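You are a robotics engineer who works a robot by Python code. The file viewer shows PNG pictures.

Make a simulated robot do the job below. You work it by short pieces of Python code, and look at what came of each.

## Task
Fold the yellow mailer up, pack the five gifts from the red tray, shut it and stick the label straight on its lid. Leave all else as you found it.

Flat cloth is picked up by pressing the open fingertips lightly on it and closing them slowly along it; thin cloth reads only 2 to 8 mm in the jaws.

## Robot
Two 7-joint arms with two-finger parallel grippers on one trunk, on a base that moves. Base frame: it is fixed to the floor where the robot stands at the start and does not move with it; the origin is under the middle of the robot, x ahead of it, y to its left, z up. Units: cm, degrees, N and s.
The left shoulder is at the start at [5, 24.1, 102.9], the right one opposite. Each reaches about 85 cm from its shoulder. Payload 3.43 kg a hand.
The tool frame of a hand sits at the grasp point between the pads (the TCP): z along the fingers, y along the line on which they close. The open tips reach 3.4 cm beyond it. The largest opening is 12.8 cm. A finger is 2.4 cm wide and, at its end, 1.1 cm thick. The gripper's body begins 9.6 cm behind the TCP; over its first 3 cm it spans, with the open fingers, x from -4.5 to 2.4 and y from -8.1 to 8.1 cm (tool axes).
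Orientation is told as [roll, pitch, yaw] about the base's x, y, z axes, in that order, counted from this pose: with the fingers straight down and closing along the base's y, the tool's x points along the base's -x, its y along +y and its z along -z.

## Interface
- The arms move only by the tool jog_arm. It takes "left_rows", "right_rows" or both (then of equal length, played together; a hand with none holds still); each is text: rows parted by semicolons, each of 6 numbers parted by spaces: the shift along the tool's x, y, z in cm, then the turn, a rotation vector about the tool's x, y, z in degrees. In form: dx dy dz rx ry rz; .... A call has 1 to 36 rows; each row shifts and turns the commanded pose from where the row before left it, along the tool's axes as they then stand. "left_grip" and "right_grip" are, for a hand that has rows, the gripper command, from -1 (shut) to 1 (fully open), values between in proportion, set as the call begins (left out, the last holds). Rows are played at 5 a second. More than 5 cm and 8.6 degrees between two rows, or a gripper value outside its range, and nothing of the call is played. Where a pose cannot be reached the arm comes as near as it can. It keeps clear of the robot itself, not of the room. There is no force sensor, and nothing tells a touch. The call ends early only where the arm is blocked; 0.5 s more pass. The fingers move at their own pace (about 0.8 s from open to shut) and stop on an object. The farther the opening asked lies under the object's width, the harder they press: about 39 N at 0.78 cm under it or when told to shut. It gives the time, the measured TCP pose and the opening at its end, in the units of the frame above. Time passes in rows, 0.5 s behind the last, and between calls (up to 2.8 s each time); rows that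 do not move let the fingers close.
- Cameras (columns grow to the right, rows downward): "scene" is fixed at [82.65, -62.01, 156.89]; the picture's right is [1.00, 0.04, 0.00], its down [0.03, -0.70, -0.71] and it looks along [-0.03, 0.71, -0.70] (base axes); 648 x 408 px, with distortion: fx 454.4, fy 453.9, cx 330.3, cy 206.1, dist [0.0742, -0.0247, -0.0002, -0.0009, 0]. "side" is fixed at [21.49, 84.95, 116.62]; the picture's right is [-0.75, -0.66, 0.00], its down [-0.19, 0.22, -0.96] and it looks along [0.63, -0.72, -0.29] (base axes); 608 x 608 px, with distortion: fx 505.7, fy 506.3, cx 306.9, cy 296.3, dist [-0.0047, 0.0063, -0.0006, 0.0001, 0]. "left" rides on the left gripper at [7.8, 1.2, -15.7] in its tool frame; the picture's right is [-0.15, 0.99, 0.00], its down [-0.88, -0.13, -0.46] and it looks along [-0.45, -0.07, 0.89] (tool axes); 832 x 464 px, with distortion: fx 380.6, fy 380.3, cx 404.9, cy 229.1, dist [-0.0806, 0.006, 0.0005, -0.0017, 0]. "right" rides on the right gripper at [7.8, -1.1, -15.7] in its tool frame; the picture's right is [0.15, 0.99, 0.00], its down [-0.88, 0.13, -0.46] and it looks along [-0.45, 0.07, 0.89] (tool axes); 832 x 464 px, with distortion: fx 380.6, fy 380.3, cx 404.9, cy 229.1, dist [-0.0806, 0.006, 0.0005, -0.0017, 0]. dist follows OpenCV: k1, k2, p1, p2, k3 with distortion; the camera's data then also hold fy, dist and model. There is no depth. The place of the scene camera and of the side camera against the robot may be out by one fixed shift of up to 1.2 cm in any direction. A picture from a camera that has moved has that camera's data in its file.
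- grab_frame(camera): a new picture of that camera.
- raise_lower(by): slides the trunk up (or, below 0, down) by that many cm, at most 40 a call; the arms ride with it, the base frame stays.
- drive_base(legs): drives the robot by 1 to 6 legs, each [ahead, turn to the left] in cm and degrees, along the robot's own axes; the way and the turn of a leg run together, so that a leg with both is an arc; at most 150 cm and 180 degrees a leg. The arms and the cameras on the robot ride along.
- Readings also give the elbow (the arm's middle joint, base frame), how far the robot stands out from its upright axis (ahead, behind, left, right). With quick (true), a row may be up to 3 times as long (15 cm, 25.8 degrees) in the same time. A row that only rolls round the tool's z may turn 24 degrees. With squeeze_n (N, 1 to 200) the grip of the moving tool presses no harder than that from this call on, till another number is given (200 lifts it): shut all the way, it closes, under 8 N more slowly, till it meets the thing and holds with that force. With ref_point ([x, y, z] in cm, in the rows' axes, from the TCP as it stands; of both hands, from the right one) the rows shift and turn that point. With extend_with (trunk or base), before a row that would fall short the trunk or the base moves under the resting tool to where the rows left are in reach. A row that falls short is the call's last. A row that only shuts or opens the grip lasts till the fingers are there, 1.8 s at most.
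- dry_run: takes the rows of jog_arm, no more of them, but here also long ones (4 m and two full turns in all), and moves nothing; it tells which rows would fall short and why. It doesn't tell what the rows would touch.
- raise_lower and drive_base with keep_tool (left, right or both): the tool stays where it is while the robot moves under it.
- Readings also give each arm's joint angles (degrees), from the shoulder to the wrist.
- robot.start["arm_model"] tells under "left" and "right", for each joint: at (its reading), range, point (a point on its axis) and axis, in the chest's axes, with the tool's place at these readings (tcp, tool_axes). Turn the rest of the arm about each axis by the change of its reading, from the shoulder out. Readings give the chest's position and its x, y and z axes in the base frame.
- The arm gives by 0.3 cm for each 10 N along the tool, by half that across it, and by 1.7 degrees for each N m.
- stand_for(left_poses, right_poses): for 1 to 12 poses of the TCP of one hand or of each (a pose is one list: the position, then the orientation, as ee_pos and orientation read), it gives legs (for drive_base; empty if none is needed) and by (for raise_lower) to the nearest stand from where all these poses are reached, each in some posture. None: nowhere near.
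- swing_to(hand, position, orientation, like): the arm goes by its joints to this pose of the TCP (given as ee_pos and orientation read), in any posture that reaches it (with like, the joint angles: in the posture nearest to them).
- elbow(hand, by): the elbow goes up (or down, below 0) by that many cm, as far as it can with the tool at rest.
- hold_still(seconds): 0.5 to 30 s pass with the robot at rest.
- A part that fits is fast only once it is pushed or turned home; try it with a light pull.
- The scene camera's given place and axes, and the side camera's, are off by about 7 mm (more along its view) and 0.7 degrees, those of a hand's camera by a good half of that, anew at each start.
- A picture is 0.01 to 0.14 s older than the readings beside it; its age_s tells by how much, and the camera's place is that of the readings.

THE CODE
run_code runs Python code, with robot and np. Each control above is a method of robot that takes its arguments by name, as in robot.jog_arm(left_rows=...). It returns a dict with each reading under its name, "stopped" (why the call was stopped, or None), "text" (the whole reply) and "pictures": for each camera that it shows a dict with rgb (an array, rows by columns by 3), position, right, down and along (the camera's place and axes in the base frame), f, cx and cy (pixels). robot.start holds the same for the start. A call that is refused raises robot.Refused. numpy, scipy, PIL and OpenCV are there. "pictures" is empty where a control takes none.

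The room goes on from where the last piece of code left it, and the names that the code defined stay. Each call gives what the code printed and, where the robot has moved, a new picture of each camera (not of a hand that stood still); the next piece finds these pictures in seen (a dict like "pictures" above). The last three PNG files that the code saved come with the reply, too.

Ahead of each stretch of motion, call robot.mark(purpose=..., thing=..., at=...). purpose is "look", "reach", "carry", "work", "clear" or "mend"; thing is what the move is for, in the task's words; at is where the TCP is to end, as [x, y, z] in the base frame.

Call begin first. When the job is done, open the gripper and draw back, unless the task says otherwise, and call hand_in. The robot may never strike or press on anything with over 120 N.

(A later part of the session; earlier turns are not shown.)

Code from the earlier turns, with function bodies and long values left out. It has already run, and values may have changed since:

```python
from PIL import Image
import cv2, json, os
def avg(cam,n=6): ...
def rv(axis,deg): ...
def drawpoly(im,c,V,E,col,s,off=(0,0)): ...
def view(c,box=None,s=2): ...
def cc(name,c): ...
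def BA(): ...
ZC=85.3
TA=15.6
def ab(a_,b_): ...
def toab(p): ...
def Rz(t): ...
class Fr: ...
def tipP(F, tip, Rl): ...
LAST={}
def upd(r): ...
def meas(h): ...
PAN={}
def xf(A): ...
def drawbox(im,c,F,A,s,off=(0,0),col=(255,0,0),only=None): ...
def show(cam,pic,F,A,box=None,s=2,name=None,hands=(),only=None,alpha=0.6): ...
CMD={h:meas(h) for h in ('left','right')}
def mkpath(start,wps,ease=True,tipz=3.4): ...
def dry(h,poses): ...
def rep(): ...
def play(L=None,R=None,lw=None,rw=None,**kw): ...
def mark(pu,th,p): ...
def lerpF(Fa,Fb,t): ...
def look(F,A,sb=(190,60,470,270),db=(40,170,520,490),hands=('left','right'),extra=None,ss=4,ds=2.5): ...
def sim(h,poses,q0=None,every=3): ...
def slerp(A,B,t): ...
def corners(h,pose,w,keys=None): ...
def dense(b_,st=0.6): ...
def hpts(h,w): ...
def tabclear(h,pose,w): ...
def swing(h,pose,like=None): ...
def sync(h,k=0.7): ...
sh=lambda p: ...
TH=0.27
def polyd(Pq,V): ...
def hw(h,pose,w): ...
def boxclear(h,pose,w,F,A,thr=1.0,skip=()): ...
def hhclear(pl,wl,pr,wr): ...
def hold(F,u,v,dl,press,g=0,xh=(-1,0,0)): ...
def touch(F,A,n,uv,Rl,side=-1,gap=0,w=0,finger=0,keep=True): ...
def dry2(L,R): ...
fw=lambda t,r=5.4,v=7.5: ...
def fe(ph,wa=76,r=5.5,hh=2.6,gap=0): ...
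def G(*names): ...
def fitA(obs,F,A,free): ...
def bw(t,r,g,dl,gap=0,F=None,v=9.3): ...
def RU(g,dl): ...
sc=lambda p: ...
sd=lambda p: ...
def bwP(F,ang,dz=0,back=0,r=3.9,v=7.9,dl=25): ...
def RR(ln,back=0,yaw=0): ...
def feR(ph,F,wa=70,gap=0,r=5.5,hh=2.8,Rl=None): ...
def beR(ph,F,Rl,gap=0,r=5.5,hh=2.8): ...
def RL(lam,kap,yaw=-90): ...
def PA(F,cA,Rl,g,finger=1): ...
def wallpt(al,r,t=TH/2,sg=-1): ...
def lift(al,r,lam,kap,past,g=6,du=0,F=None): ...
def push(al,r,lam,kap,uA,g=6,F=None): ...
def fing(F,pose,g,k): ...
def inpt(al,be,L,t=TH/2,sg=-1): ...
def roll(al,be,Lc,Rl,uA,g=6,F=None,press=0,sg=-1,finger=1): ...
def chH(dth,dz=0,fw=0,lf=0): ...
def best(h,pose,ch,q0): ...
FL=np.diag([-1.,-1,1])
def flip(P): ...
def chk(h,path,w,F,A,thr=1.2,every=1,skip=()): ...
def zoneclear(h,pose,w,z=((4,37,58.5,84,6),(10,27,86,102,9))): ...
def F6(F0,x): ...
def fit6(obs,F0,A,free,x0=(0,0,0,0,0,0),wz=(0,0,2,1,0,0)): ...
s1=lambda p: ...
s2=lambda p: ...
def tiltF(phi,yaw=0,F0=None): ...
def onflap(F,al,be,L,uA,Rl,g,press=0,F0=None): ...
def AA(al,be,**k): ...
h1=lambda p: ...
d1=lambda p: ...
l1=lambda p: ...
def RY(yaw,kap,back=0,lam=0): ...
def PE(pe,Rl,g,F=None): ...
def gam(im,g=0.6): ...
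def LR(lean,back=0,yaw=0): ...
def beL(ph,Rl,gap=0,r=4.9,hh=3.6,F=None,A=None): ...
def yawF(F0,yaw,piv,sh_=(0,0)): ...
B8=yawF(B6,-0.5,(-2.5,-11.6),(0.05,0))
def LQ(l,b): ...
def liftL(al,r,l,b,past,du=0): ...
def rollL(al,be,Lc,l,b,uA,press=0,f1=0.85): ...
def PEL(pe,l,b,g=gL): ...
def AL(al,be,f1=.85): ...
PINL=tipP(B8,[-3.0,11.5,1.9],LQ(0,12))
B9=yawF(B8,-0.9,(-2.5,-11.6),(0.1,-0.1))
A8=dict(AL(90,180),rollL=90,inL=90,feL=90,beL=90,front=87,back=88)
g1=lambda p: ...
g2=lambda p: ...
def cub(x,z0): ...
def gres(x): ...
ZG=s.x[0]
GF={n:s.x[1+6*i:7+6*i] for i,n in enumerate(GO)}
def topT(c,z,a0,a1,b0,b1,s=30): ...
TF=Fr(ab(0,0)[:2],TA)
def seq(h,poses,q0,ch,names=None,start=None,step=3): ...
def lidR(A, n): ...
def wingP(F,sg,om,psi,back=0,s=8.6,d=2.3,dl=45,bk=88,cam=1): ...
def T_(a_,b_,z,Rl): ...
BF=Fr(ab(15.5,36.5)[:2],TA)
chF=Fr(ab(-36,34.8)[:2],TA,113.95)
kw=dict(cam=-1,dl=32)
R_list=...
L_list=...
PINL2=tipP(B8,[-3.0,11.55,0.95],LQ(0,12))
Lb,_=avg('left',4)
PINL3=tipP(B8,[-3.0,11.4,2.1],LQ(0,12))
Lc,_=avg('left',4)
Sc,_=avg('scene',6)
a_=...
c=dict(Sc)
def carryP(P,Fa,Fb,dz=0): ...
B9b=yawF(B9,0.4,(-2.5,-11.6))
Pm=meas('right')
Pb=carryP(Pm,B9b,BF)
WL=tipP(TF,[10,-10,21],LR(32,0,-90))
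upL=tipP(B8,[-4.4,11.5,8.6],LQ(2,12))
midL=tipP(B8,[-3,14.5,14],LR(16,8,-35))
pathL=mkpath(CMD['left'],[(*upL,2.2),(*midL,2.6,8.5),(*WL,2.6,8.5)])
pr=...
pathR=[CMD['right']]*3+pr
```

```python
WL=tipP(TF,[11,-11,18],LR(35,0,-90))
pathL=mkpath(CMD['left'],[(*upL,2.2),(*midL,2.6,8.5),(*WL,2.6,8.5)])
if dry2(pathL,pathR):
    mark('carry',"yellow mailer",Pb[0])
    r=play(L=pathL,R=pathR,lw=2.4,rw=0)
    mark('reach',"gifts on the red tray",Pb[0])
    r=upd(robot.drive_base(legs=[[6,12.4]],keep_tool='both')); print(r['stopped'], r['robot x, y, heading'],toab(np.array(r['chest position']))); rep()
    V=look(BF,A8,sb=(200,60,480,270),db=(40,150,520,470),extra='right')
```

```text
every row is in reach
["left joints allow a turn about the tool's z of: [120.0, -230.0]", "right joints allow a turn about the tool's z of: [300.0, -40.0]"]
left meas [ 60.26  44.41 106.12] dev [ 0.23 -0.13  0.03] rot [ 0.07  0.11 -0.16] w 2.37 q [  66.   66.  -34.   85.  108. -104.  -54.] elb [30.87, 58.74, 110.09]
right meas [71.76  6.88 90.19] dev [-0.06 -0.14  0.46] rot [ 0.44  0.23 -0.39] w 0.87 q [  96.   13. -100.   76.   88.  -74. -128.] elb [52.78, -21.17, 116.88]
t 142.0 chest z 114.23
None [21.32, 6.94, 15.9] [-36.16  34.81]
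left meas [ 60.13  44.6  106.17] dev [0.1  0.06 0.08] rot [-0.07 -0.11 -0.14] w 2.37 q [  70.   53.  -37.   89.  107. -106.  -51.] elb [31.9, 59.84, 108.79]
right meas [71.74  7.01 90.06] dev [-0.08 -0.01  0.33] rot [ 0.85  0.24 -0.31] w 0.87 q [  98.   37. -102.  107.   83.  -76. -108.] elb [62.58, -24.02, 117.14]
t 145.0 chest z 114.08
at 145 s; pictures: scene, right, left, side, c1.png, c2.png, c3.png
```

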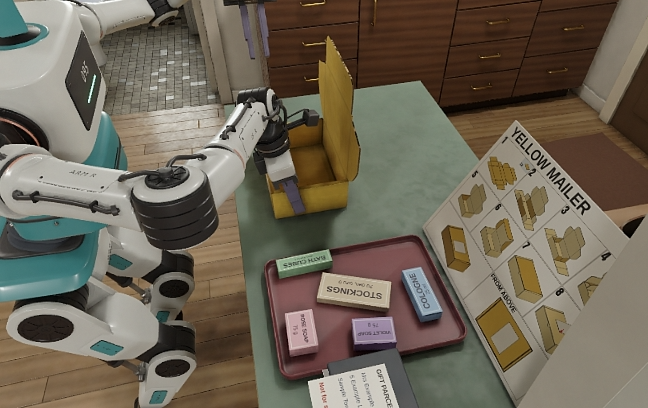

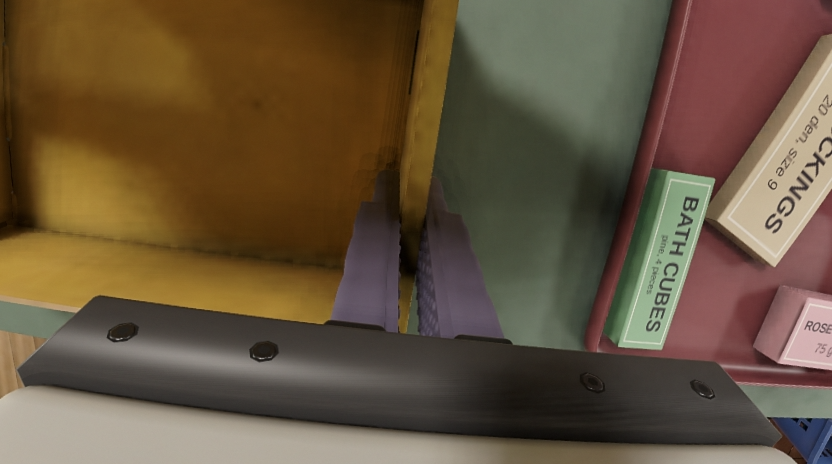

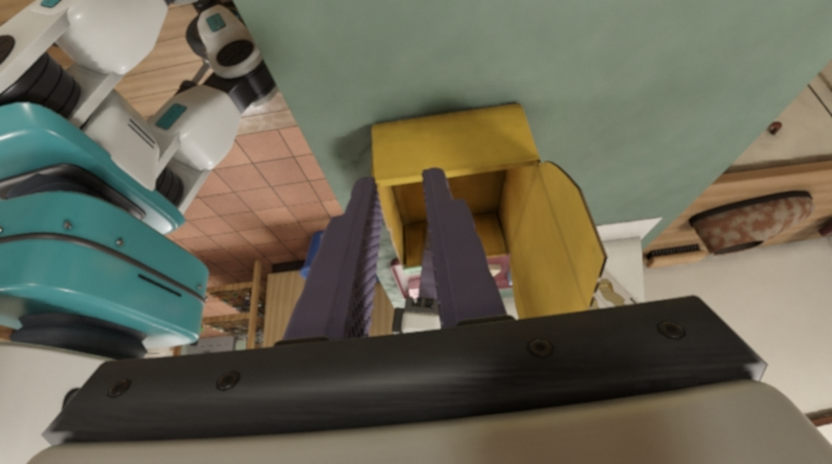

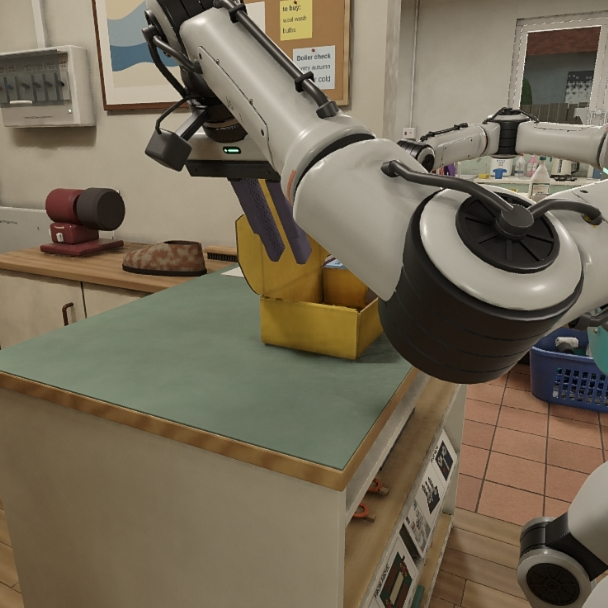

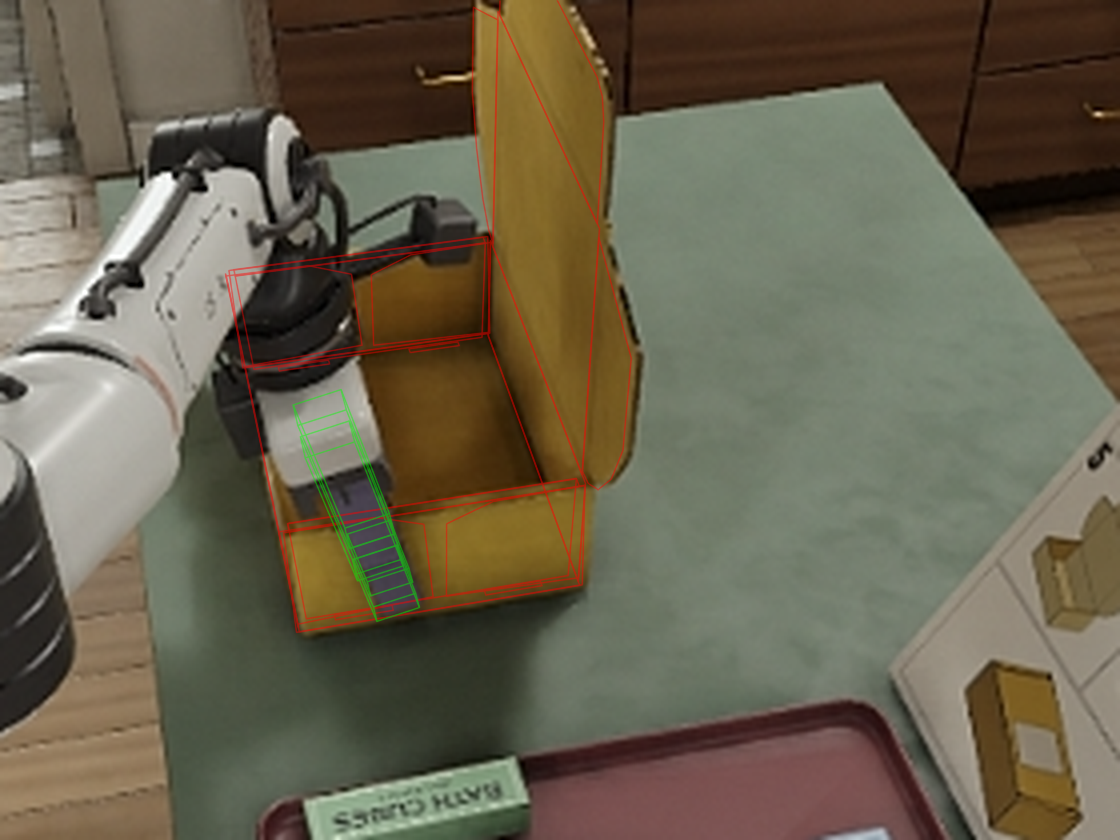

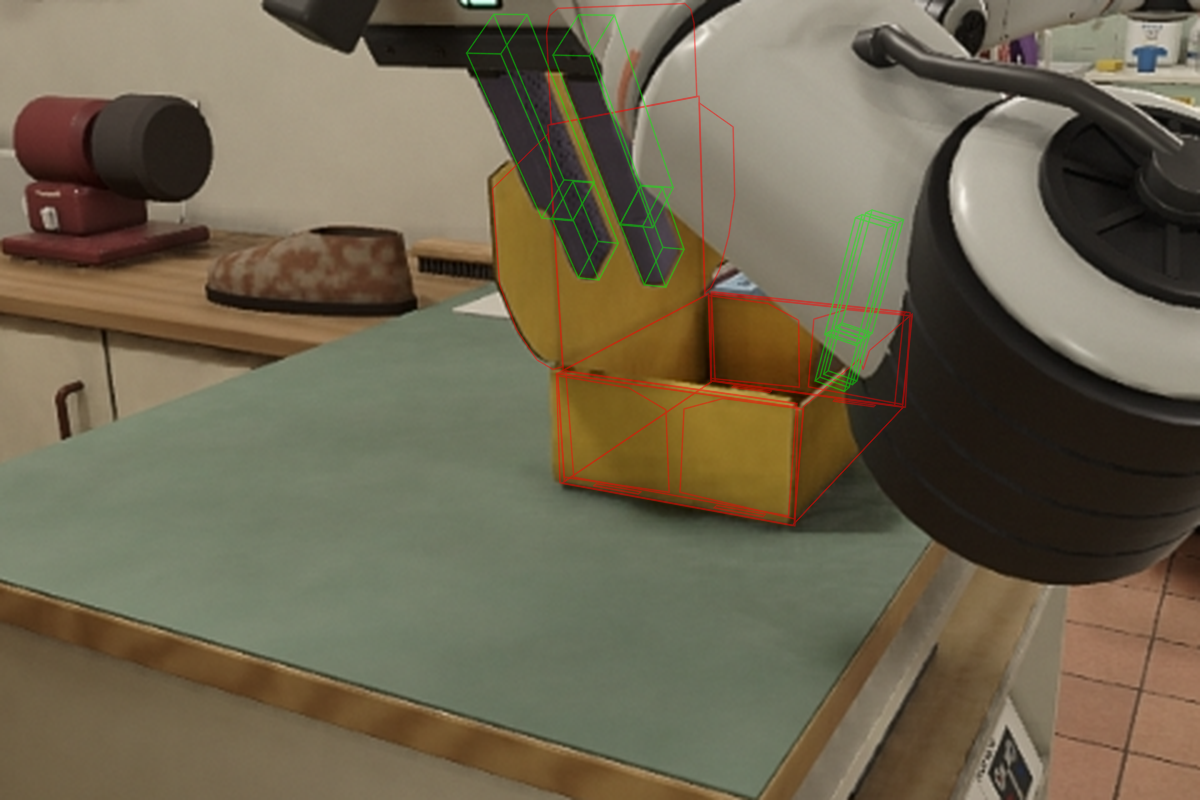

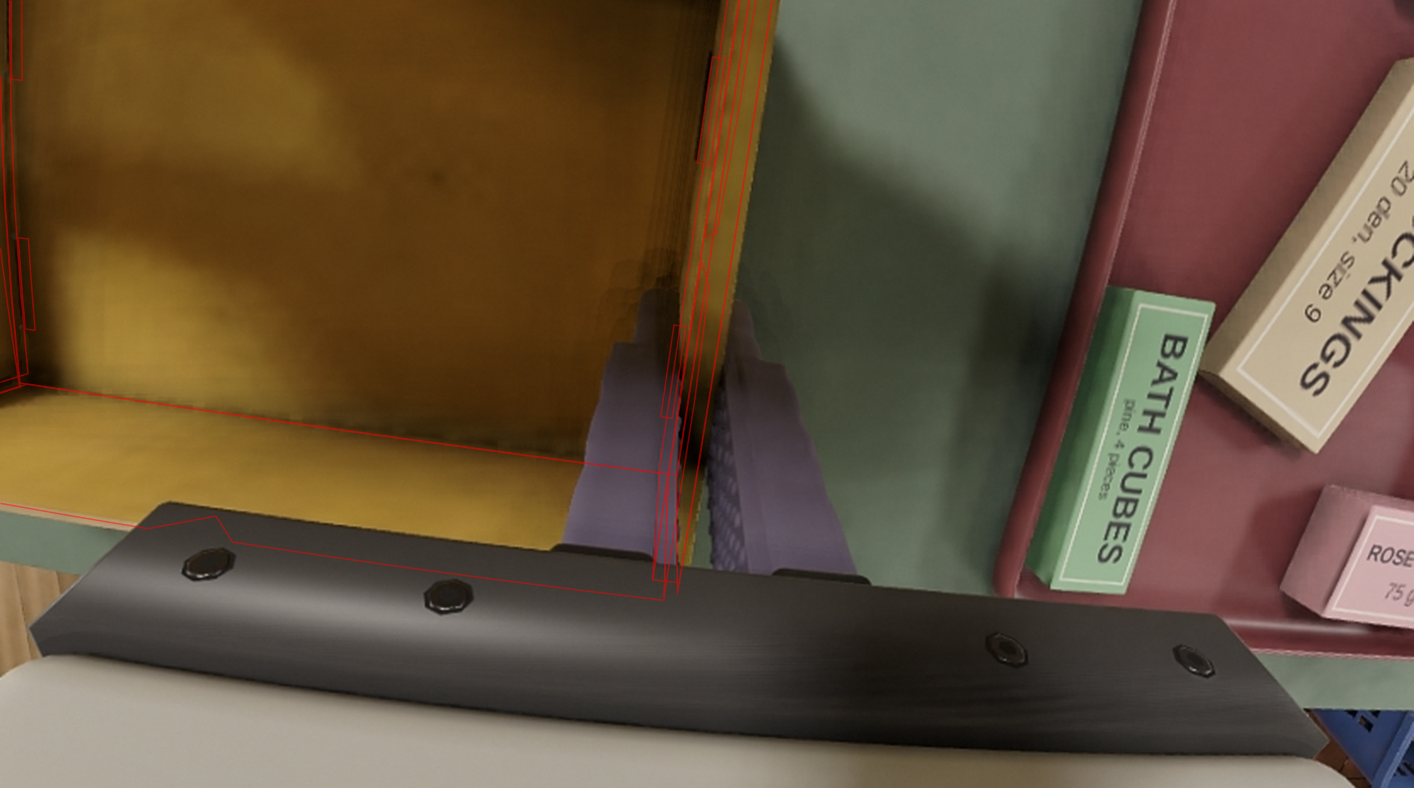

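```python
Pm=meas('right'); Pr=(Pm[0]+BF.R@np.array([0,0.05,0.05]),CMD['right'][1])
mark('clear',"yellow mailer's right wall",Pr[0])
r=play(R=[Pr]*3,rw=2.6,squeeze_n=200)
Rg,_=avg('right',5); Sg2,_=avg('scene',6)
def drawgift(im,c,x,s,off=(0,0),z0=None,col=(0,255,255)):
    C=cub(x,ZG if z0 is None else z0); E=[(0,1),(1,2),(2,3),(3,0),(4,5),(5,6),(6,7),(7,4),(0,4),(1,5),(2,6),(3,7)]; drawpoly(im,c,C,E,col,s,off)
def showg(cam,pic,box,s,name,G_=None,F=None,A=None,al=.45):
    c=cc(cam,pic); im0=view(c,box,s); im=im0.copy(); off=(0,0) if box is None else box[:2]
    if F is not None: drawbox(im,c,F,A,s,off)
    for n,x in (G_ or GF).items(): drawgift(im,c,x[:6],s,off,x[6] if len(x)>6 else None)
    Image.fromarray(cv2.addWeighted(im,al,im0,1-al,0)).save(name)
showg('right',Rg,(560,20,832,400),2.8,'c1.png')
c=dict(Rg); c['rgb']=gam(Rg['rgb']); show('right',c,BF,A8,(300,0,520,340),3.2,'c2.png',alpha=.15)
```

```text
["right joints allow a turn about the tool's z of: [280.0, -60.0]"]
left meas [ 60.16  44.59 106.18] dev [0.13 0.05 0.09] rot [-0.1  -0.03 -0.2 ] w 2.37 q [  70.   53.  -37.   89.  107. -106.  -51.] elb [31.9, 59.84, 108.79]
right meas [71.9   7.05 90.53] dev [ 0.17 -0.01  0.42] rot [ 0.85  0.24 -0.31] w 2.56 q [  99.   36. -102.  107.   83.  -77. -108.] elb [62.46, -24.3, 117.47]
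t 145.6 chest z 114.08
at 146 s; pictures: scene, right, side, c1.png, c2.png
```

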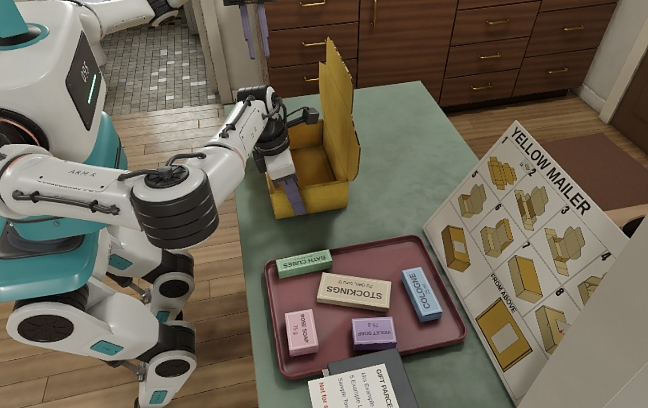

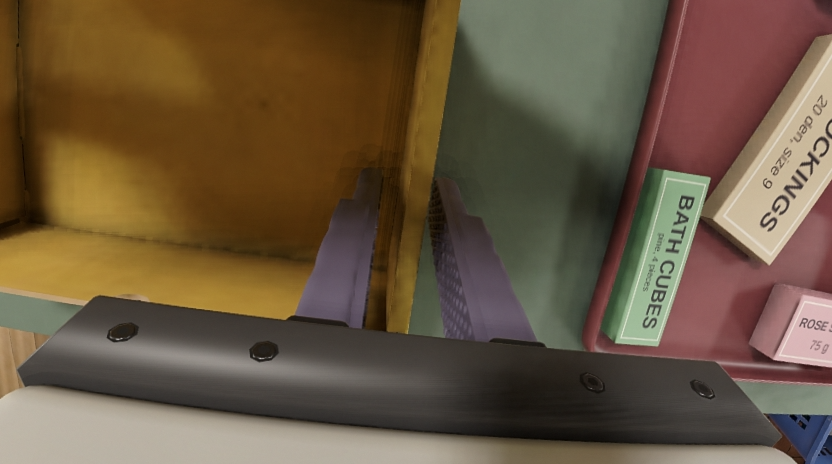

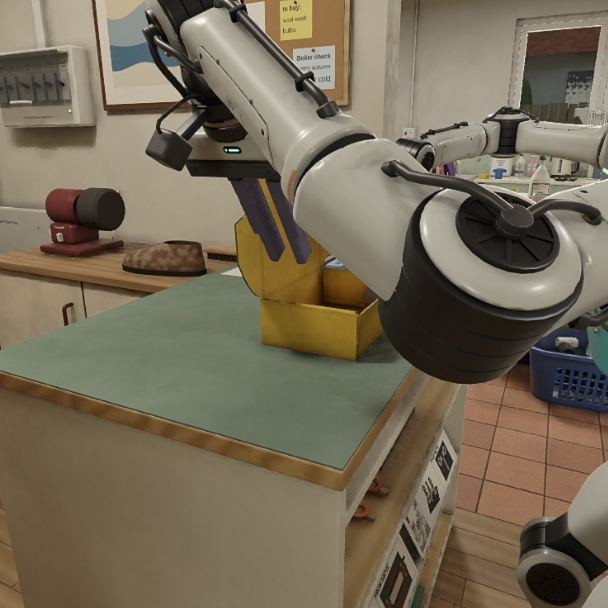

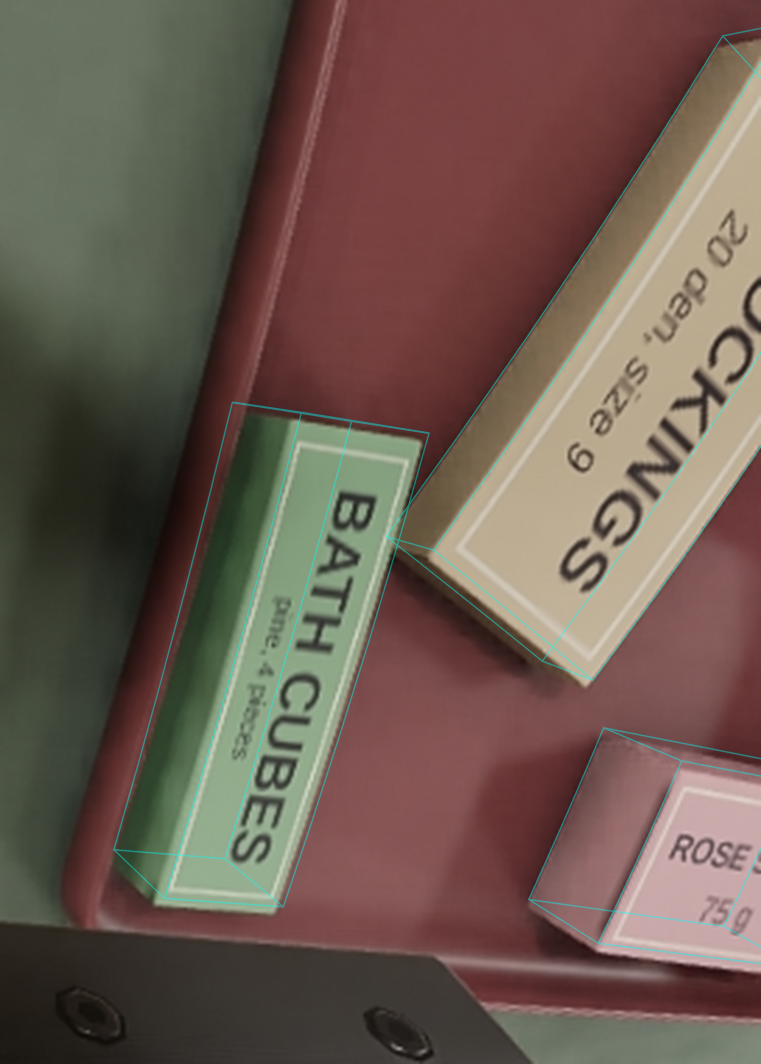

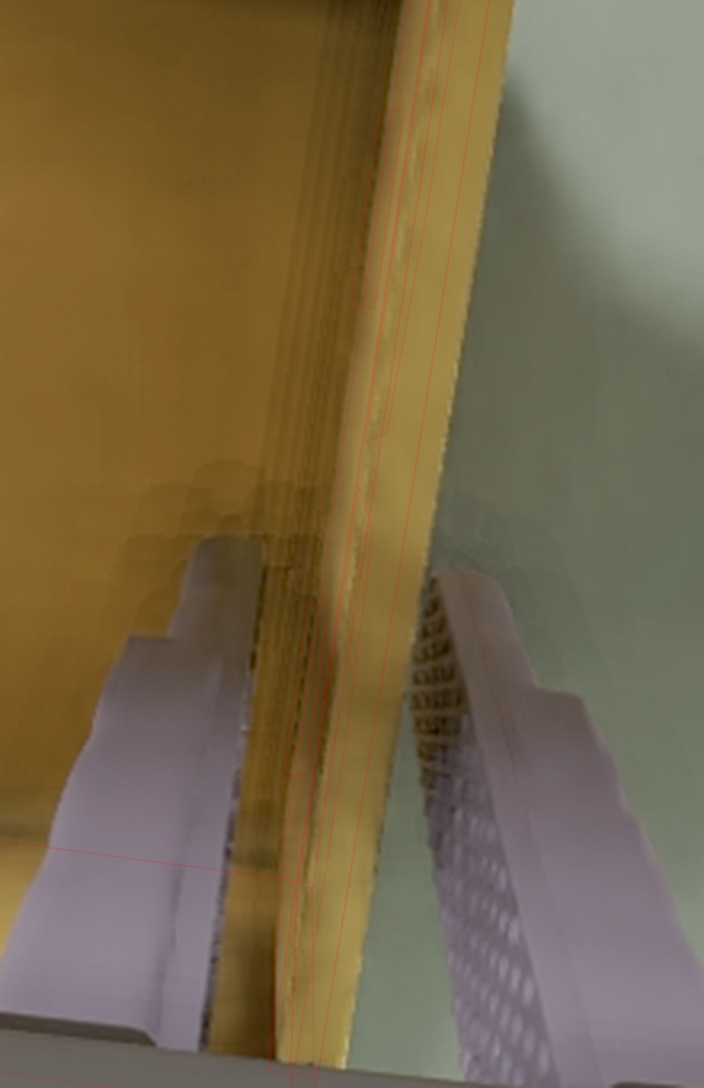

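```python
A9=dict(A8,front=86,back=87.5)
def gpose(n,extra,lean,z,dx=(0,0)):
    x=GF[n]; return tipP(TF,np.r_[TF.l(np.r_[x[:2],ZC])[:2]+dx,z],RR(0,lean,x[2]-TA+extra))
PK={'bath':dict(extra=90,lean=15,z=.75,w=11.5,dx=(-.1,-.1),to=(5.7,-3.5),zb=0,wr=11.1),
    'col':dict(extra=90,lean=18,z=.8,w=11.4,dx=(-.05,0),to=(1.8,-3.8),zb=0,wr=10.7),
    'rose':dict(extra=90,lean=10,z=.65,w=8.4,dx=(-.1,0),to=(-3.05,-4.0),zb=0,wr=7.9),
    'stock':dict(extra=0,lean=0,z=.35,w=7.2,dx=(-.05,0),to=(0.6,5.8),zb=0,wr=6.4),
    'violet':dict(extra=0,lean=10,z=.65,w=6.1,dx=(-.05,0),to=(0.6,5.7),zb=1.4,wr=5.7)}
def up(P,dz,back=0): return (P[0]+[0,0,dz]-back*P[1][:,2],P[1])
def rotto(P,Q,t,tip): R=slerp(P[1],Q[1],t); return (np.asarray(tip)-3.4*R[:,2],R)
def tipw(P): return P[0]+3.4*P[1][:,2]
def giftpts(n,P,Pg):
    x=GF[n]; X=dense((-x[3]/2,x[3]/2,-x[4]/2,x[4]/2,0,x[5]),0.5)@Rz(x[2]).T+[x[0],x[1],ZG]; return ((X-Pg[0])@Pg[1])@P[1].T+P[0]
def ptsclear(X,F,A,thr=1.0):
    X=F.l(X); out={}
    for n,(R_,t) in xf(A).items():
        Y=(X-t)@R_; m=np.abs(Y[:,2]+TH/2)<thr+TH
        if not m.any(): continue
        d=np.hypot(polyd(Y[m,:2],PAN[n]['V']),np.maximum(np.abs(Y[m,2]+TH/2)-TH/2,0))
        if d.min()<thr: out[n]=round(float(d.min()),1)
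    return out
def giftclear(X,skip=()):
    out={}
    for n,x in GF.items():
        if n in skip: continue
        Y=(X-[x[0],x[1],x[6] if len(x)>6 else ZG])@Rz(x[2]); d=np.linalg.norm(np.maximum(np.abs(Y-[0,0,x[5]/2])-x[3:6]/2,0),axis=1).min()
        if d<1.0: out[n]=round(float(d),1)
    return out
def audit(path,w,n=None,Pg=None,thr=1.0,h='right'):
    for i,P in enumerate(path):
        b_=boxclear(h,P,w,BF,A9,thr); g_=giftclear(hw(h,P,w)[0],(n,)); c_={}
        if n: X=giftpts(n,P,Pg); c_={**ptsclear(X,BF,A9,thr),**giftclear(X,(n,))}
        if b_ or g_ or c_: print(i,BF.l(tipw(P)).round(1),b_,g_,'| load',c_)
k=PK['bath']; Pg=gpose('bath',k['extra'],k['lean'],k['z'],k['dx']); P0=CMD['right']
wp=[(*rotto(P0,Pg,.05,BF.w([-3.8,-11.6,7.6])),2.8,8.5),(*rotto(P0,Pg,.35,BF.w([-4.5,-14,10])),3,8.5),(*rotto(P0,Pg,.85,BF.w([-4.3,-24,9.5])),3,8.5),(*up(Pg,0,5),2.8,8.5),(*Pg,1.5)]
path=mkpath(P0,wp); print(len(path)); audit(path,k['w']); r=dry('right',path); q=sim('right',path,every=5)
```

```text
18
15 [ -4.2 -27.5   2.8] {} {'bath': 0.6} | load {}
16 [ -4.2 -27.2   1.4] {} {'bath': 0.4} | load {}
17 [ -4.2 -27.    0.7] {} {'bath': 0.4} | load {}
every row is in reach
0 [ 100.   36. -101.  107.   84.  -78. -108.] elb [ 31. -41.   4.] wr [ 43. -14.   0.] 0.0 0.0
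5 [106.  40. -96. 104.  99. -87. -88.] elb [ 29. -43.   7.] wr [ 44. -17.   8.] 0.0 0.0
10 [105.  54. -97.  98. 106. -87. -68.] elb [ 24. -48.   5.] wr [ 47. -29.   7.] 0.0 0.0
15 [  98.   62. -100.   95.  106.  -79.  -61.] elb [ 21. -51.   2.] wr [ 48. -36.   0.] 0.0 0.0
17 [  96.   62. -101.   95.  105.  -76.  -60.] elb [ 21. -50.   1.] wr [ 48. -36.  -2.] 0.0 0.0
at 146 s; pictures: scene, side
```

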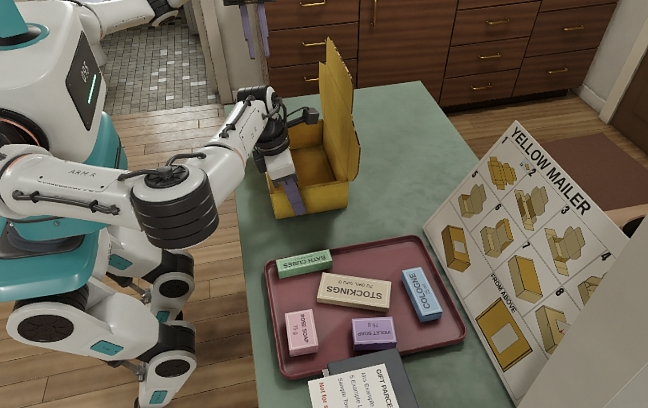

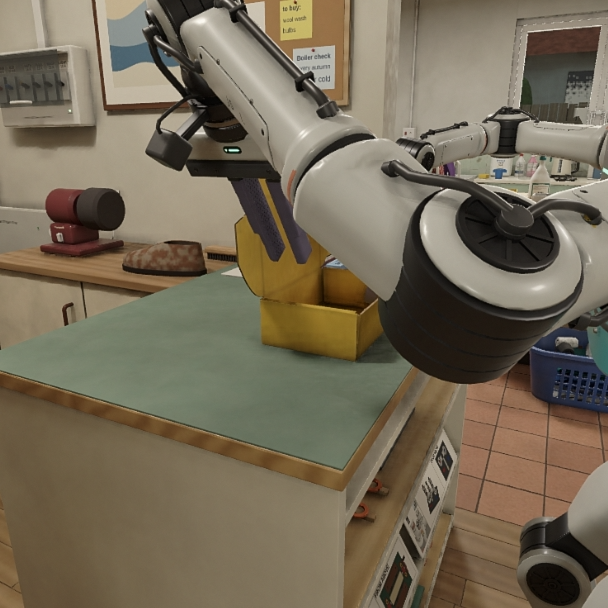

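```python
wp=wp[:3]+[(*up(Pg,0,6),2.8,8.5),(*up(Pg,0,2.8),2.2)]
path=mkpath(P0,wp)
mark('reach',"gift: bath cubes",Pg[0])
r=play(R=path,rw=k['w'])
Rg=G('right')['right']; showg('right',Rg,(150,0,700,340),2.5,'c1.png')
print(TF.l(tipw(meas('right'))),TF.l(tipw(CMD['right'])))
```

```text
["right joints allow a turn about the tool's z of: [240.0, -110.0]"]
left meas [ 60.17  44.6  106.17] dev [0.14 0.06 0.08] rot [-0.1  -0.03 -0.2 ] w 2.37 q [  70.   53.  -37.   88.  107. -106.  -51.] elb [31.79, 60.05, 108.85]
right meas [75.51 -9.3  92.19] dev [0.07 0.04 0.15] rot [ 0.68  0.51 -0.35] w 11.47 q [  99.   62. -100.   94.  108.  -80.  -61.] elb [55.51, -36.16, 116.19]
t 149.3 chest z 113.89
[ 11.4  -64.15   3.62] [ 11.33 -64.21   3.45]
at 149 s; pictures: scene, right, side, c1.png
```

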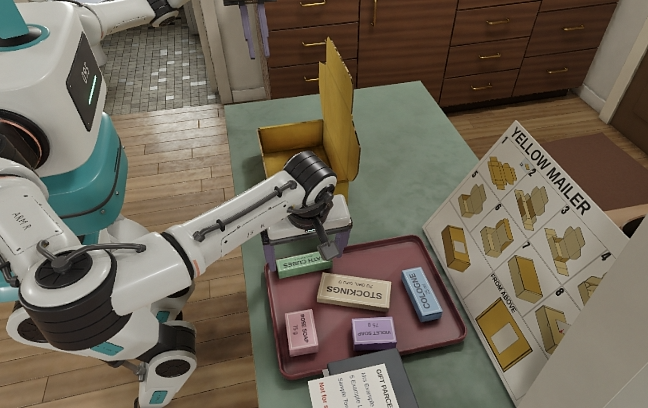

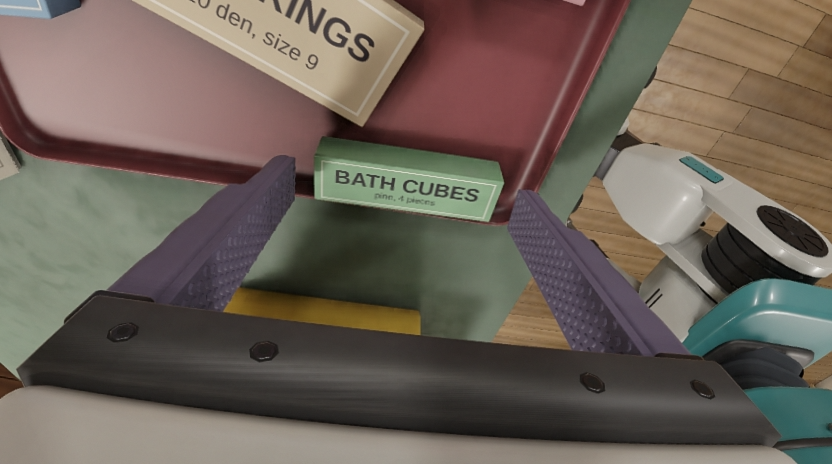

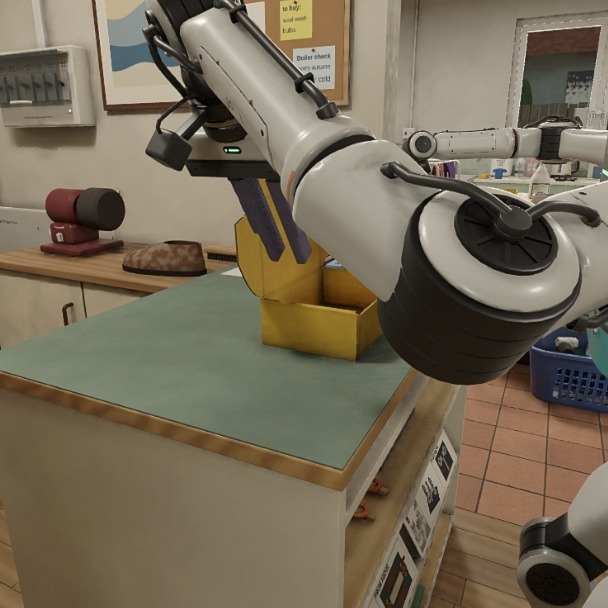

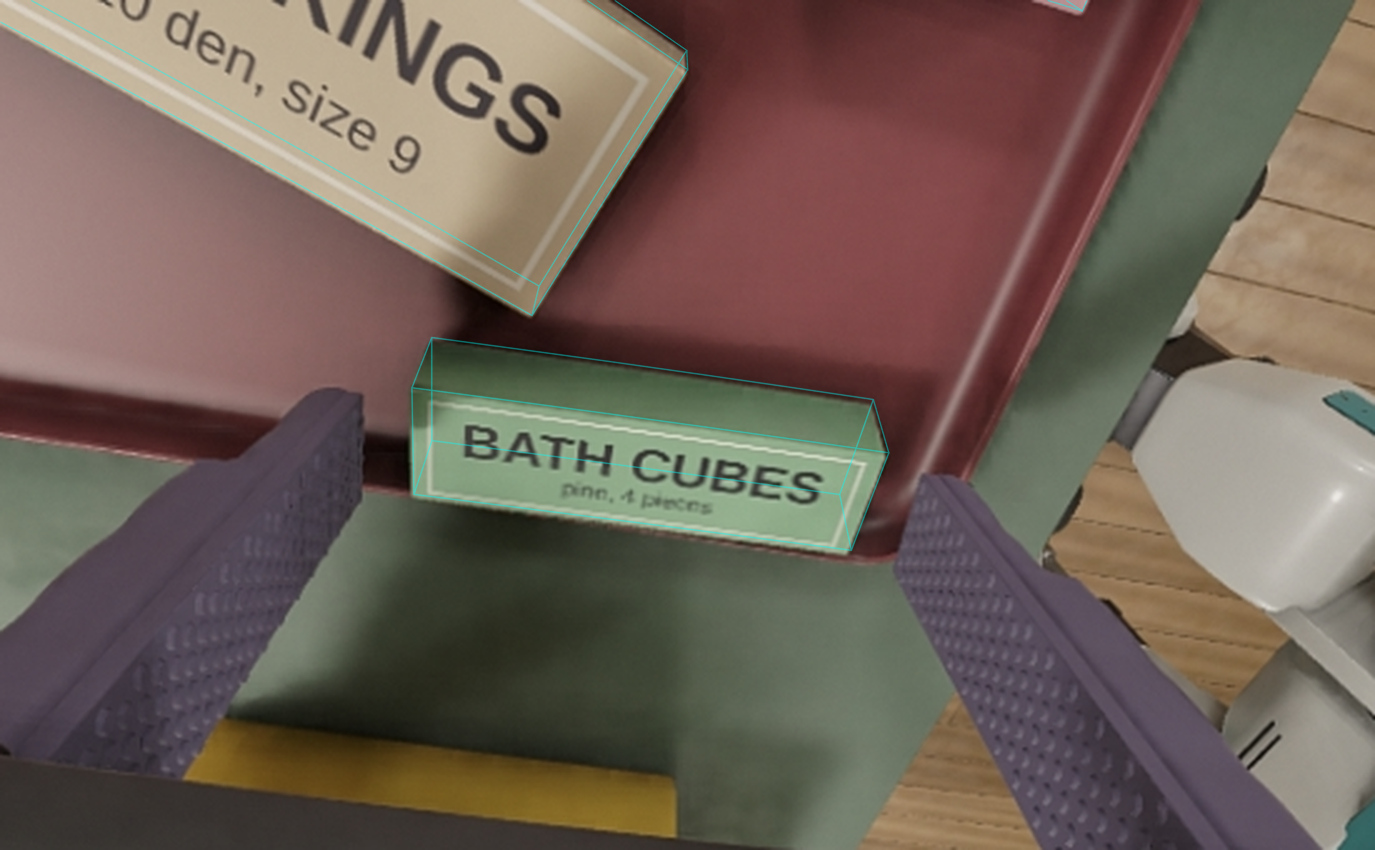

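```python
r=play(R=mkpath(CMD['right'],[(*Pg,1.5)]))
r=play(R=[Pg],rw=0,squeeze_n=12)
Pgm=meas('right'); print(TF.l(tipw(Pgm)))
Sx,_=avg('scene',6); Lx,_=avg('left',3); Dx,_=avg('side',4)
show('scene',Sx,BF,A9,(245,20,375,225),5,'c1.png',alpha=.35); show('left',Lx,BF,A9,(340,80,640,340),4,'c2.png',alpha=.35); show('side',Dx,BF,A9,(220,190,400,370),5.5,'c3.png',alpha=.35)
```

```text
["right joints allow a turn about the tool's z of: [240.0, -110.0]"]
left meas [ 60.17  44.59 106.16] dev [0.14 0.05 0.07] rot [-0.1  -0.03 -0.2 ] w 2.37 q [  70.   53.  -37.   88.  107. -106.  -51.] elb [31.79, 60.05, 108.85]
right meas [75.23 -8.52 89.4 ] dev [0.01 0.13 0.07] rot [ 0.71  0.42 -0.38] w 11.47 q [  96.   62. -101.   95.  106.  -76.  -61.] elb [55.83, -35.96, 114.84]
t 150.2 chest z 113.89
["right joints allow a turn about the tool's z of: [240.0, -110.0]"]
left meas [ 60.17  44.59 106.16] dev [0.14 0.05 0.07] rot [-0.1  -0.03 -0.2 ] w 2.37 q [  70.   53.  -37.   88.  107. -106.  -51.] elb [31.79, 60.05, 108.85]
right meas [75.23 -8.51 89.4 ] dev [0.01 0.14 0.07] rot [ 0.71  0.42 -0.28] w 10.48 q [  96.   62. -100.   95.  106.  -76.  -61.] elb [55.83, -35.96, 114.84]
t 151.5 chest z 113.89
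[ 11.34 -63.31   0.83]
at 152 s; pictures: scene, right, side, c1.png, c2.png, c3.png
```

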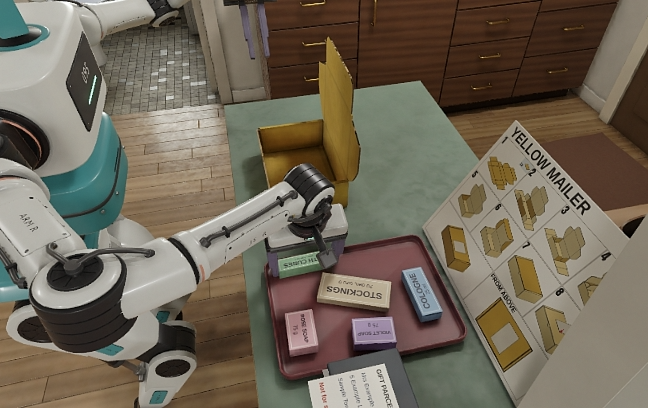

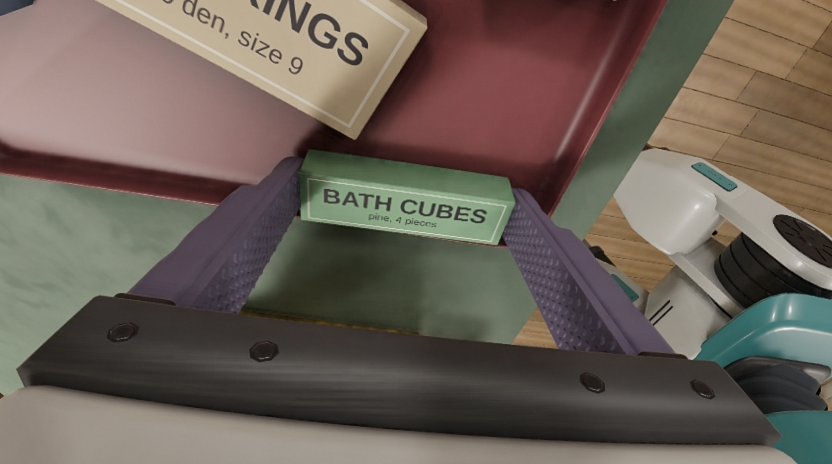

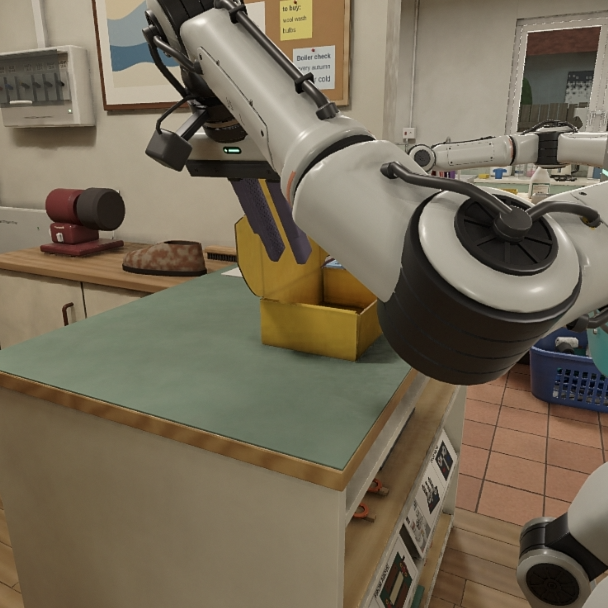

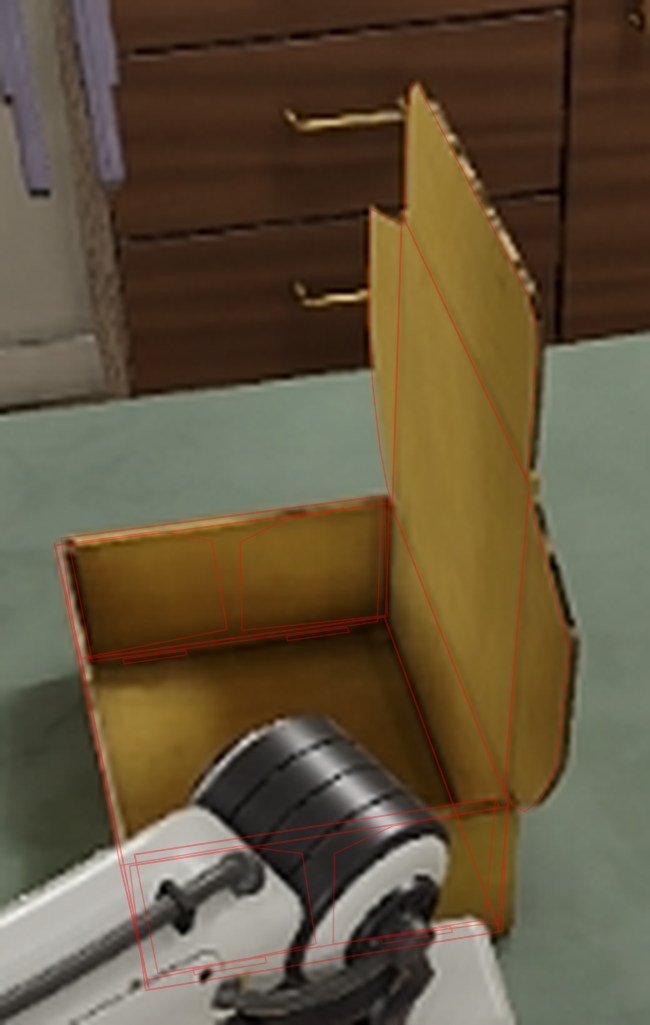

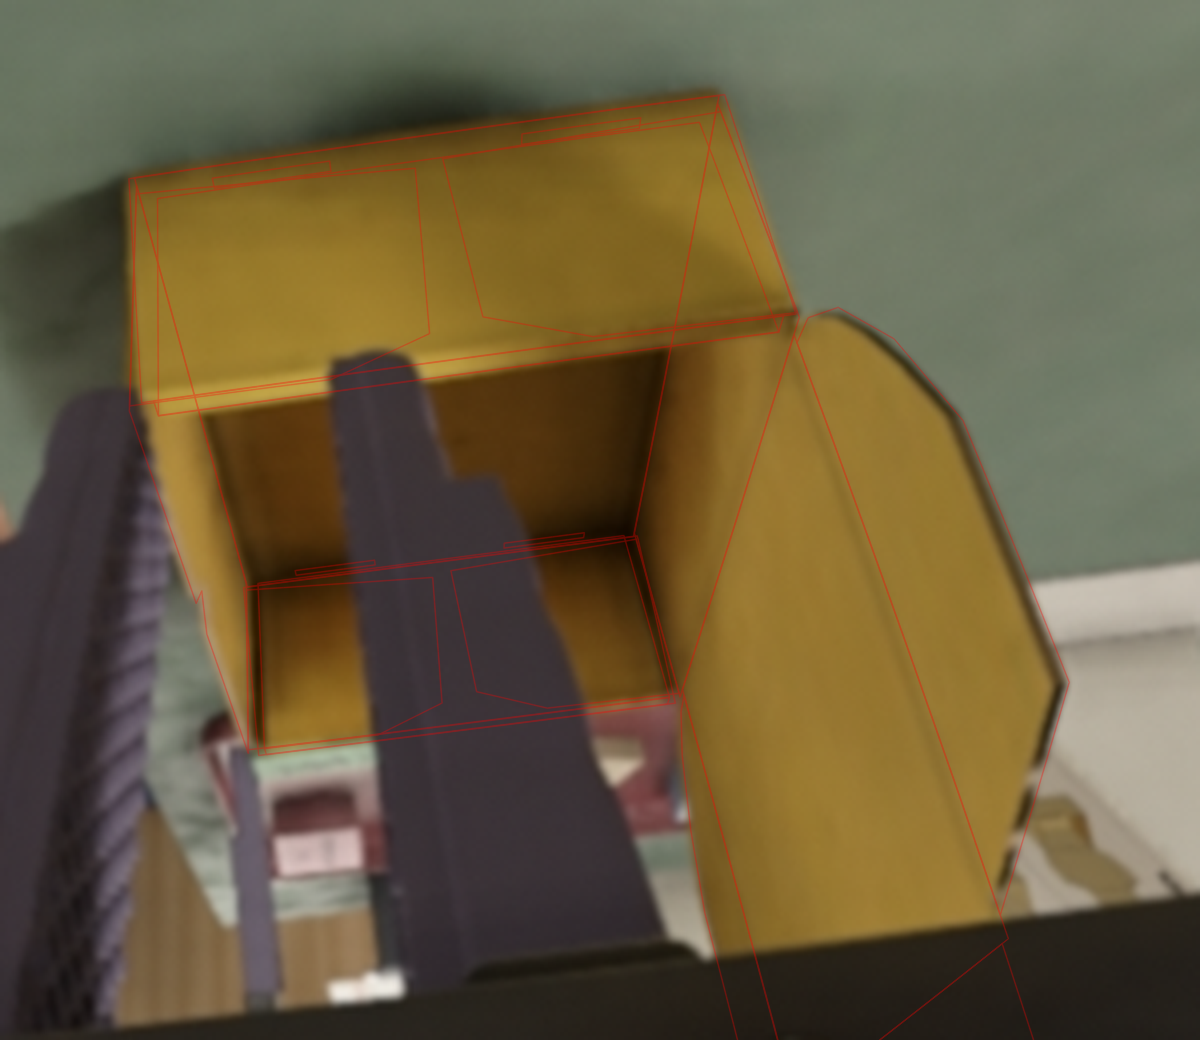

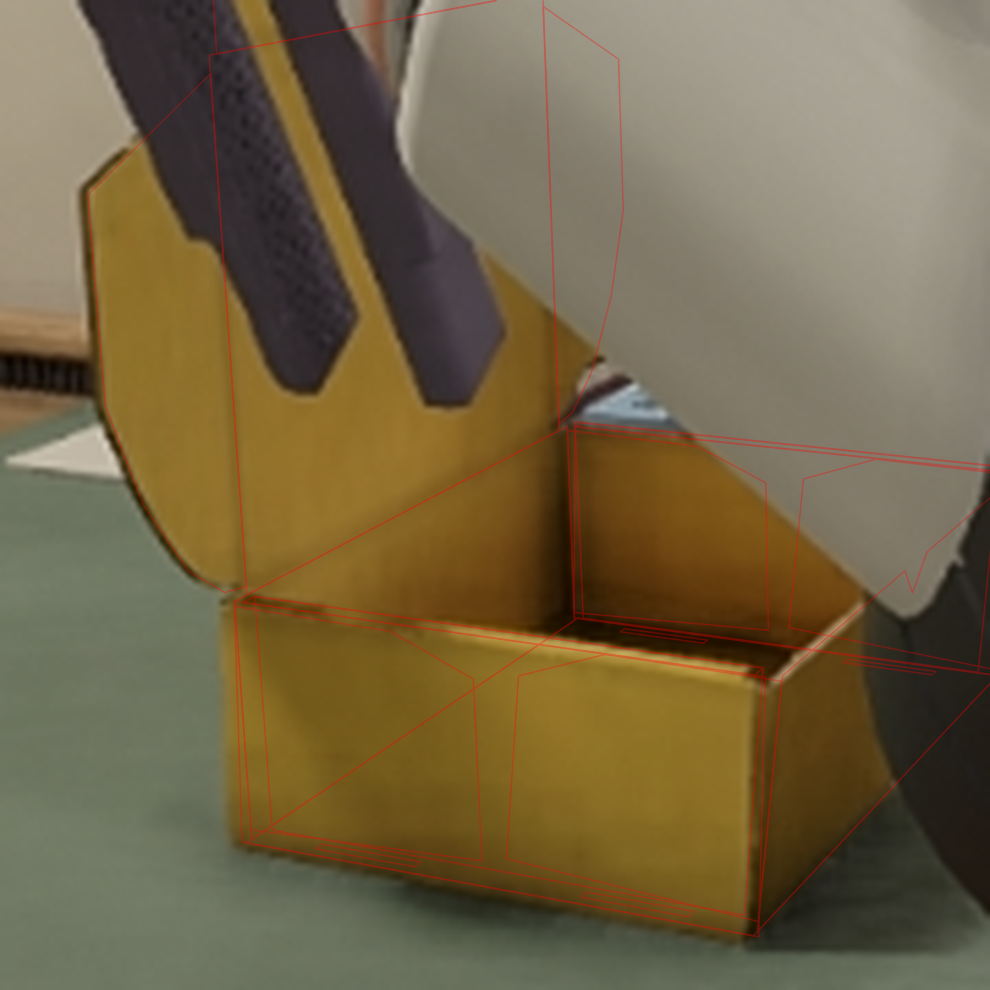

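```python
def place(n,Pg,Pgm,mids,press=0.05):
    k=PK[n]; hz=tipw(Pgm)[2]-ZG; Pp=tipP(BF,[*k['to'],k['zb']+hz-press],RR(0,k['lean'])); tg=BF.l(tipw(Pg))
    wp=[(*rotto(Pg,Pp,0,BF.w(tg+[0,0,3.2])),2.0,8.5)]+[(*rotto(Pg,Pp,t,BF.w(p)),sp,8.5) for p,t,sp in mids]+[(*up(Pp,2.0),2.2),(*Pp,1.1)]
    return Pp,mkpath(Pg,wp)
Pp,path=place('bath',Pg,Pgm,[((-4,-25,8),.2,3),((-2.5,-20,10),.45,3.4),((2.0,-6.5,10),.95,3.4),((4.9,-3.6,8.3),1,2.8)])
print(len(path)); audit(path,10.5,'bath',Pg); audit(path[-1:],k['wr'],thr=.8); r=dry('right',path); q=sim('right',path,every=5)
```

```text
19
15 [ 5.5 -3.5  4.1] {'rollR': (1.0, 'finm'), 'inR': (0.7, 'finm')} {} | load {'back': 1.0}
16 [ 5.7 -3.5  2.3] {'inR': (0.7, 'finm')} {} | load {'back': 0.7}
17 [ 5.7 -3.5  1.2] {'floor': (0.9, 'tipp'), 'inR': (0.7, 'finm')} {} | load {'floor': 0.6, 'back': 0.6}
18 [ 5.7 -3.5  0.6] {'floor': (0.3, 'tipp'), 'inR': (0.7, 'finm')} {} | load {'floor': 0.0, 'back': 0.6}
0 [ 5.7 -3.5  0.6] {'floor': (0.3, 'tipp'), 'rollR': (0.7, 'finm'), 'inR': (0.4, 'finm')} {} | load {}
every row is in reach
0 [  97.   62. -100.   95.  106.  -78.  -60.] elb [ 21. -50.   2.] wr [ 48. -36.  -1.] 0.0 0.0
5 [106.  58. -99. 104. 103. -79. -14.] elb [ 22. -49.   5.] wr [ 45. -30.   7.] 0.0 0.0
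10 [ 110.   34. -102.   99.   95.  -77.   48.] elb [ 30. -40.   9.] wr [ 46. -14.   7.] 0.0 0.0
15 [ 103.   16. -106.   81.   90.  -74.   66.] elb [ 35. -31.   6.] wr [50. -5.  2.] 0.0 0.0
18 [ 100.   15. -108.   81.   88.  -70.   67.] elb [ 35. -30.   5.] wr [50. -5. -2.] 0.0 0.0
at 152 s; pictures: scene, side
```

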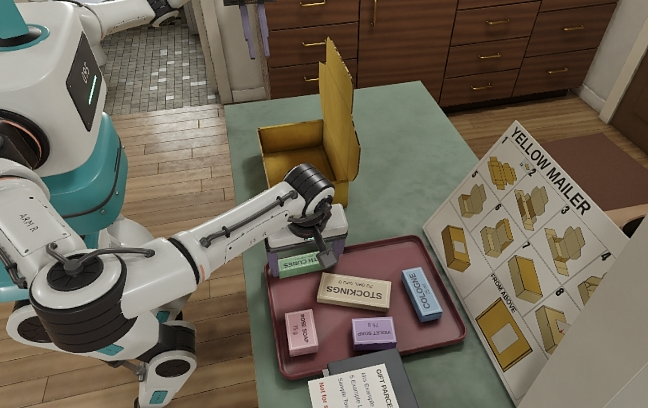

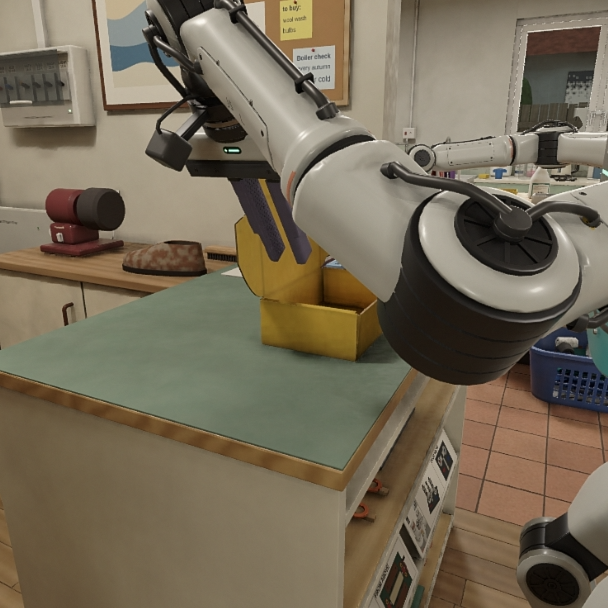

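```python
PK['bath']['to']=(5.7,-3.35)
Pp,path=place('bath',Pg,Pgm,[((-4,-25,8),.2,3),((-2.5,-20,10),.45,3.4),((2.0,-6.3,10),.95,3.4),((4.9,-3.35,8.5),1,2.6)])
mark('carry',"gift: bath cubes",Pp[0])
r=play(R=path); print(BF.l(tipw(meas('right'))))
def placed(n,Pgm,Ppm):
    x=GF[n]; c=Ppm[0]+Ppm[1]@Pgm[1].T@(np.r_[x[:2],ZG]-Pgm[0]); e=Ppm[1]@Pgm[1].T@Rz(x[2])[:,0]
    return np.r_[c[:2],np.degrees(np.arctan2(e[1],e[0])),x[3:6],ZC+PK[n]['zb']],BF.l(c)
nb,cl=placed('bath',Pgm,meas('right')); print(cl)
showg('right',G('right')['right'],None,1.7,'c1.png',{'bath':nb},BF,A9,.3)
```

```text
["right joints allow a turn about the tool's z of: [100.0, -230.0]"]
left meas [ 60.18  44.59 106.16] dev [0.15 0.05 0.07] rot [-0.1  -0.03 -0.2 ] w 2.37 q [  70.   53.  -37.   89.  107. -106.  -51.] elb [31.66, 59.6, 109.0]
right meas [77.44 17.52 89.59] dev [0.15 0.14 0.36] rot [ 0.86  0.13 -0.37] w 10.46 q [  99.   16. -107.   81.   88.  -70.   67.] elb [63.42, -12.93, 118.4]
t 155.8 chest z 114.12
[ 5.89 -3.21  1.01]
[ 5.8  -3.27  0.31]
at 156 s; pictures: scene, right, side, c1.png
```

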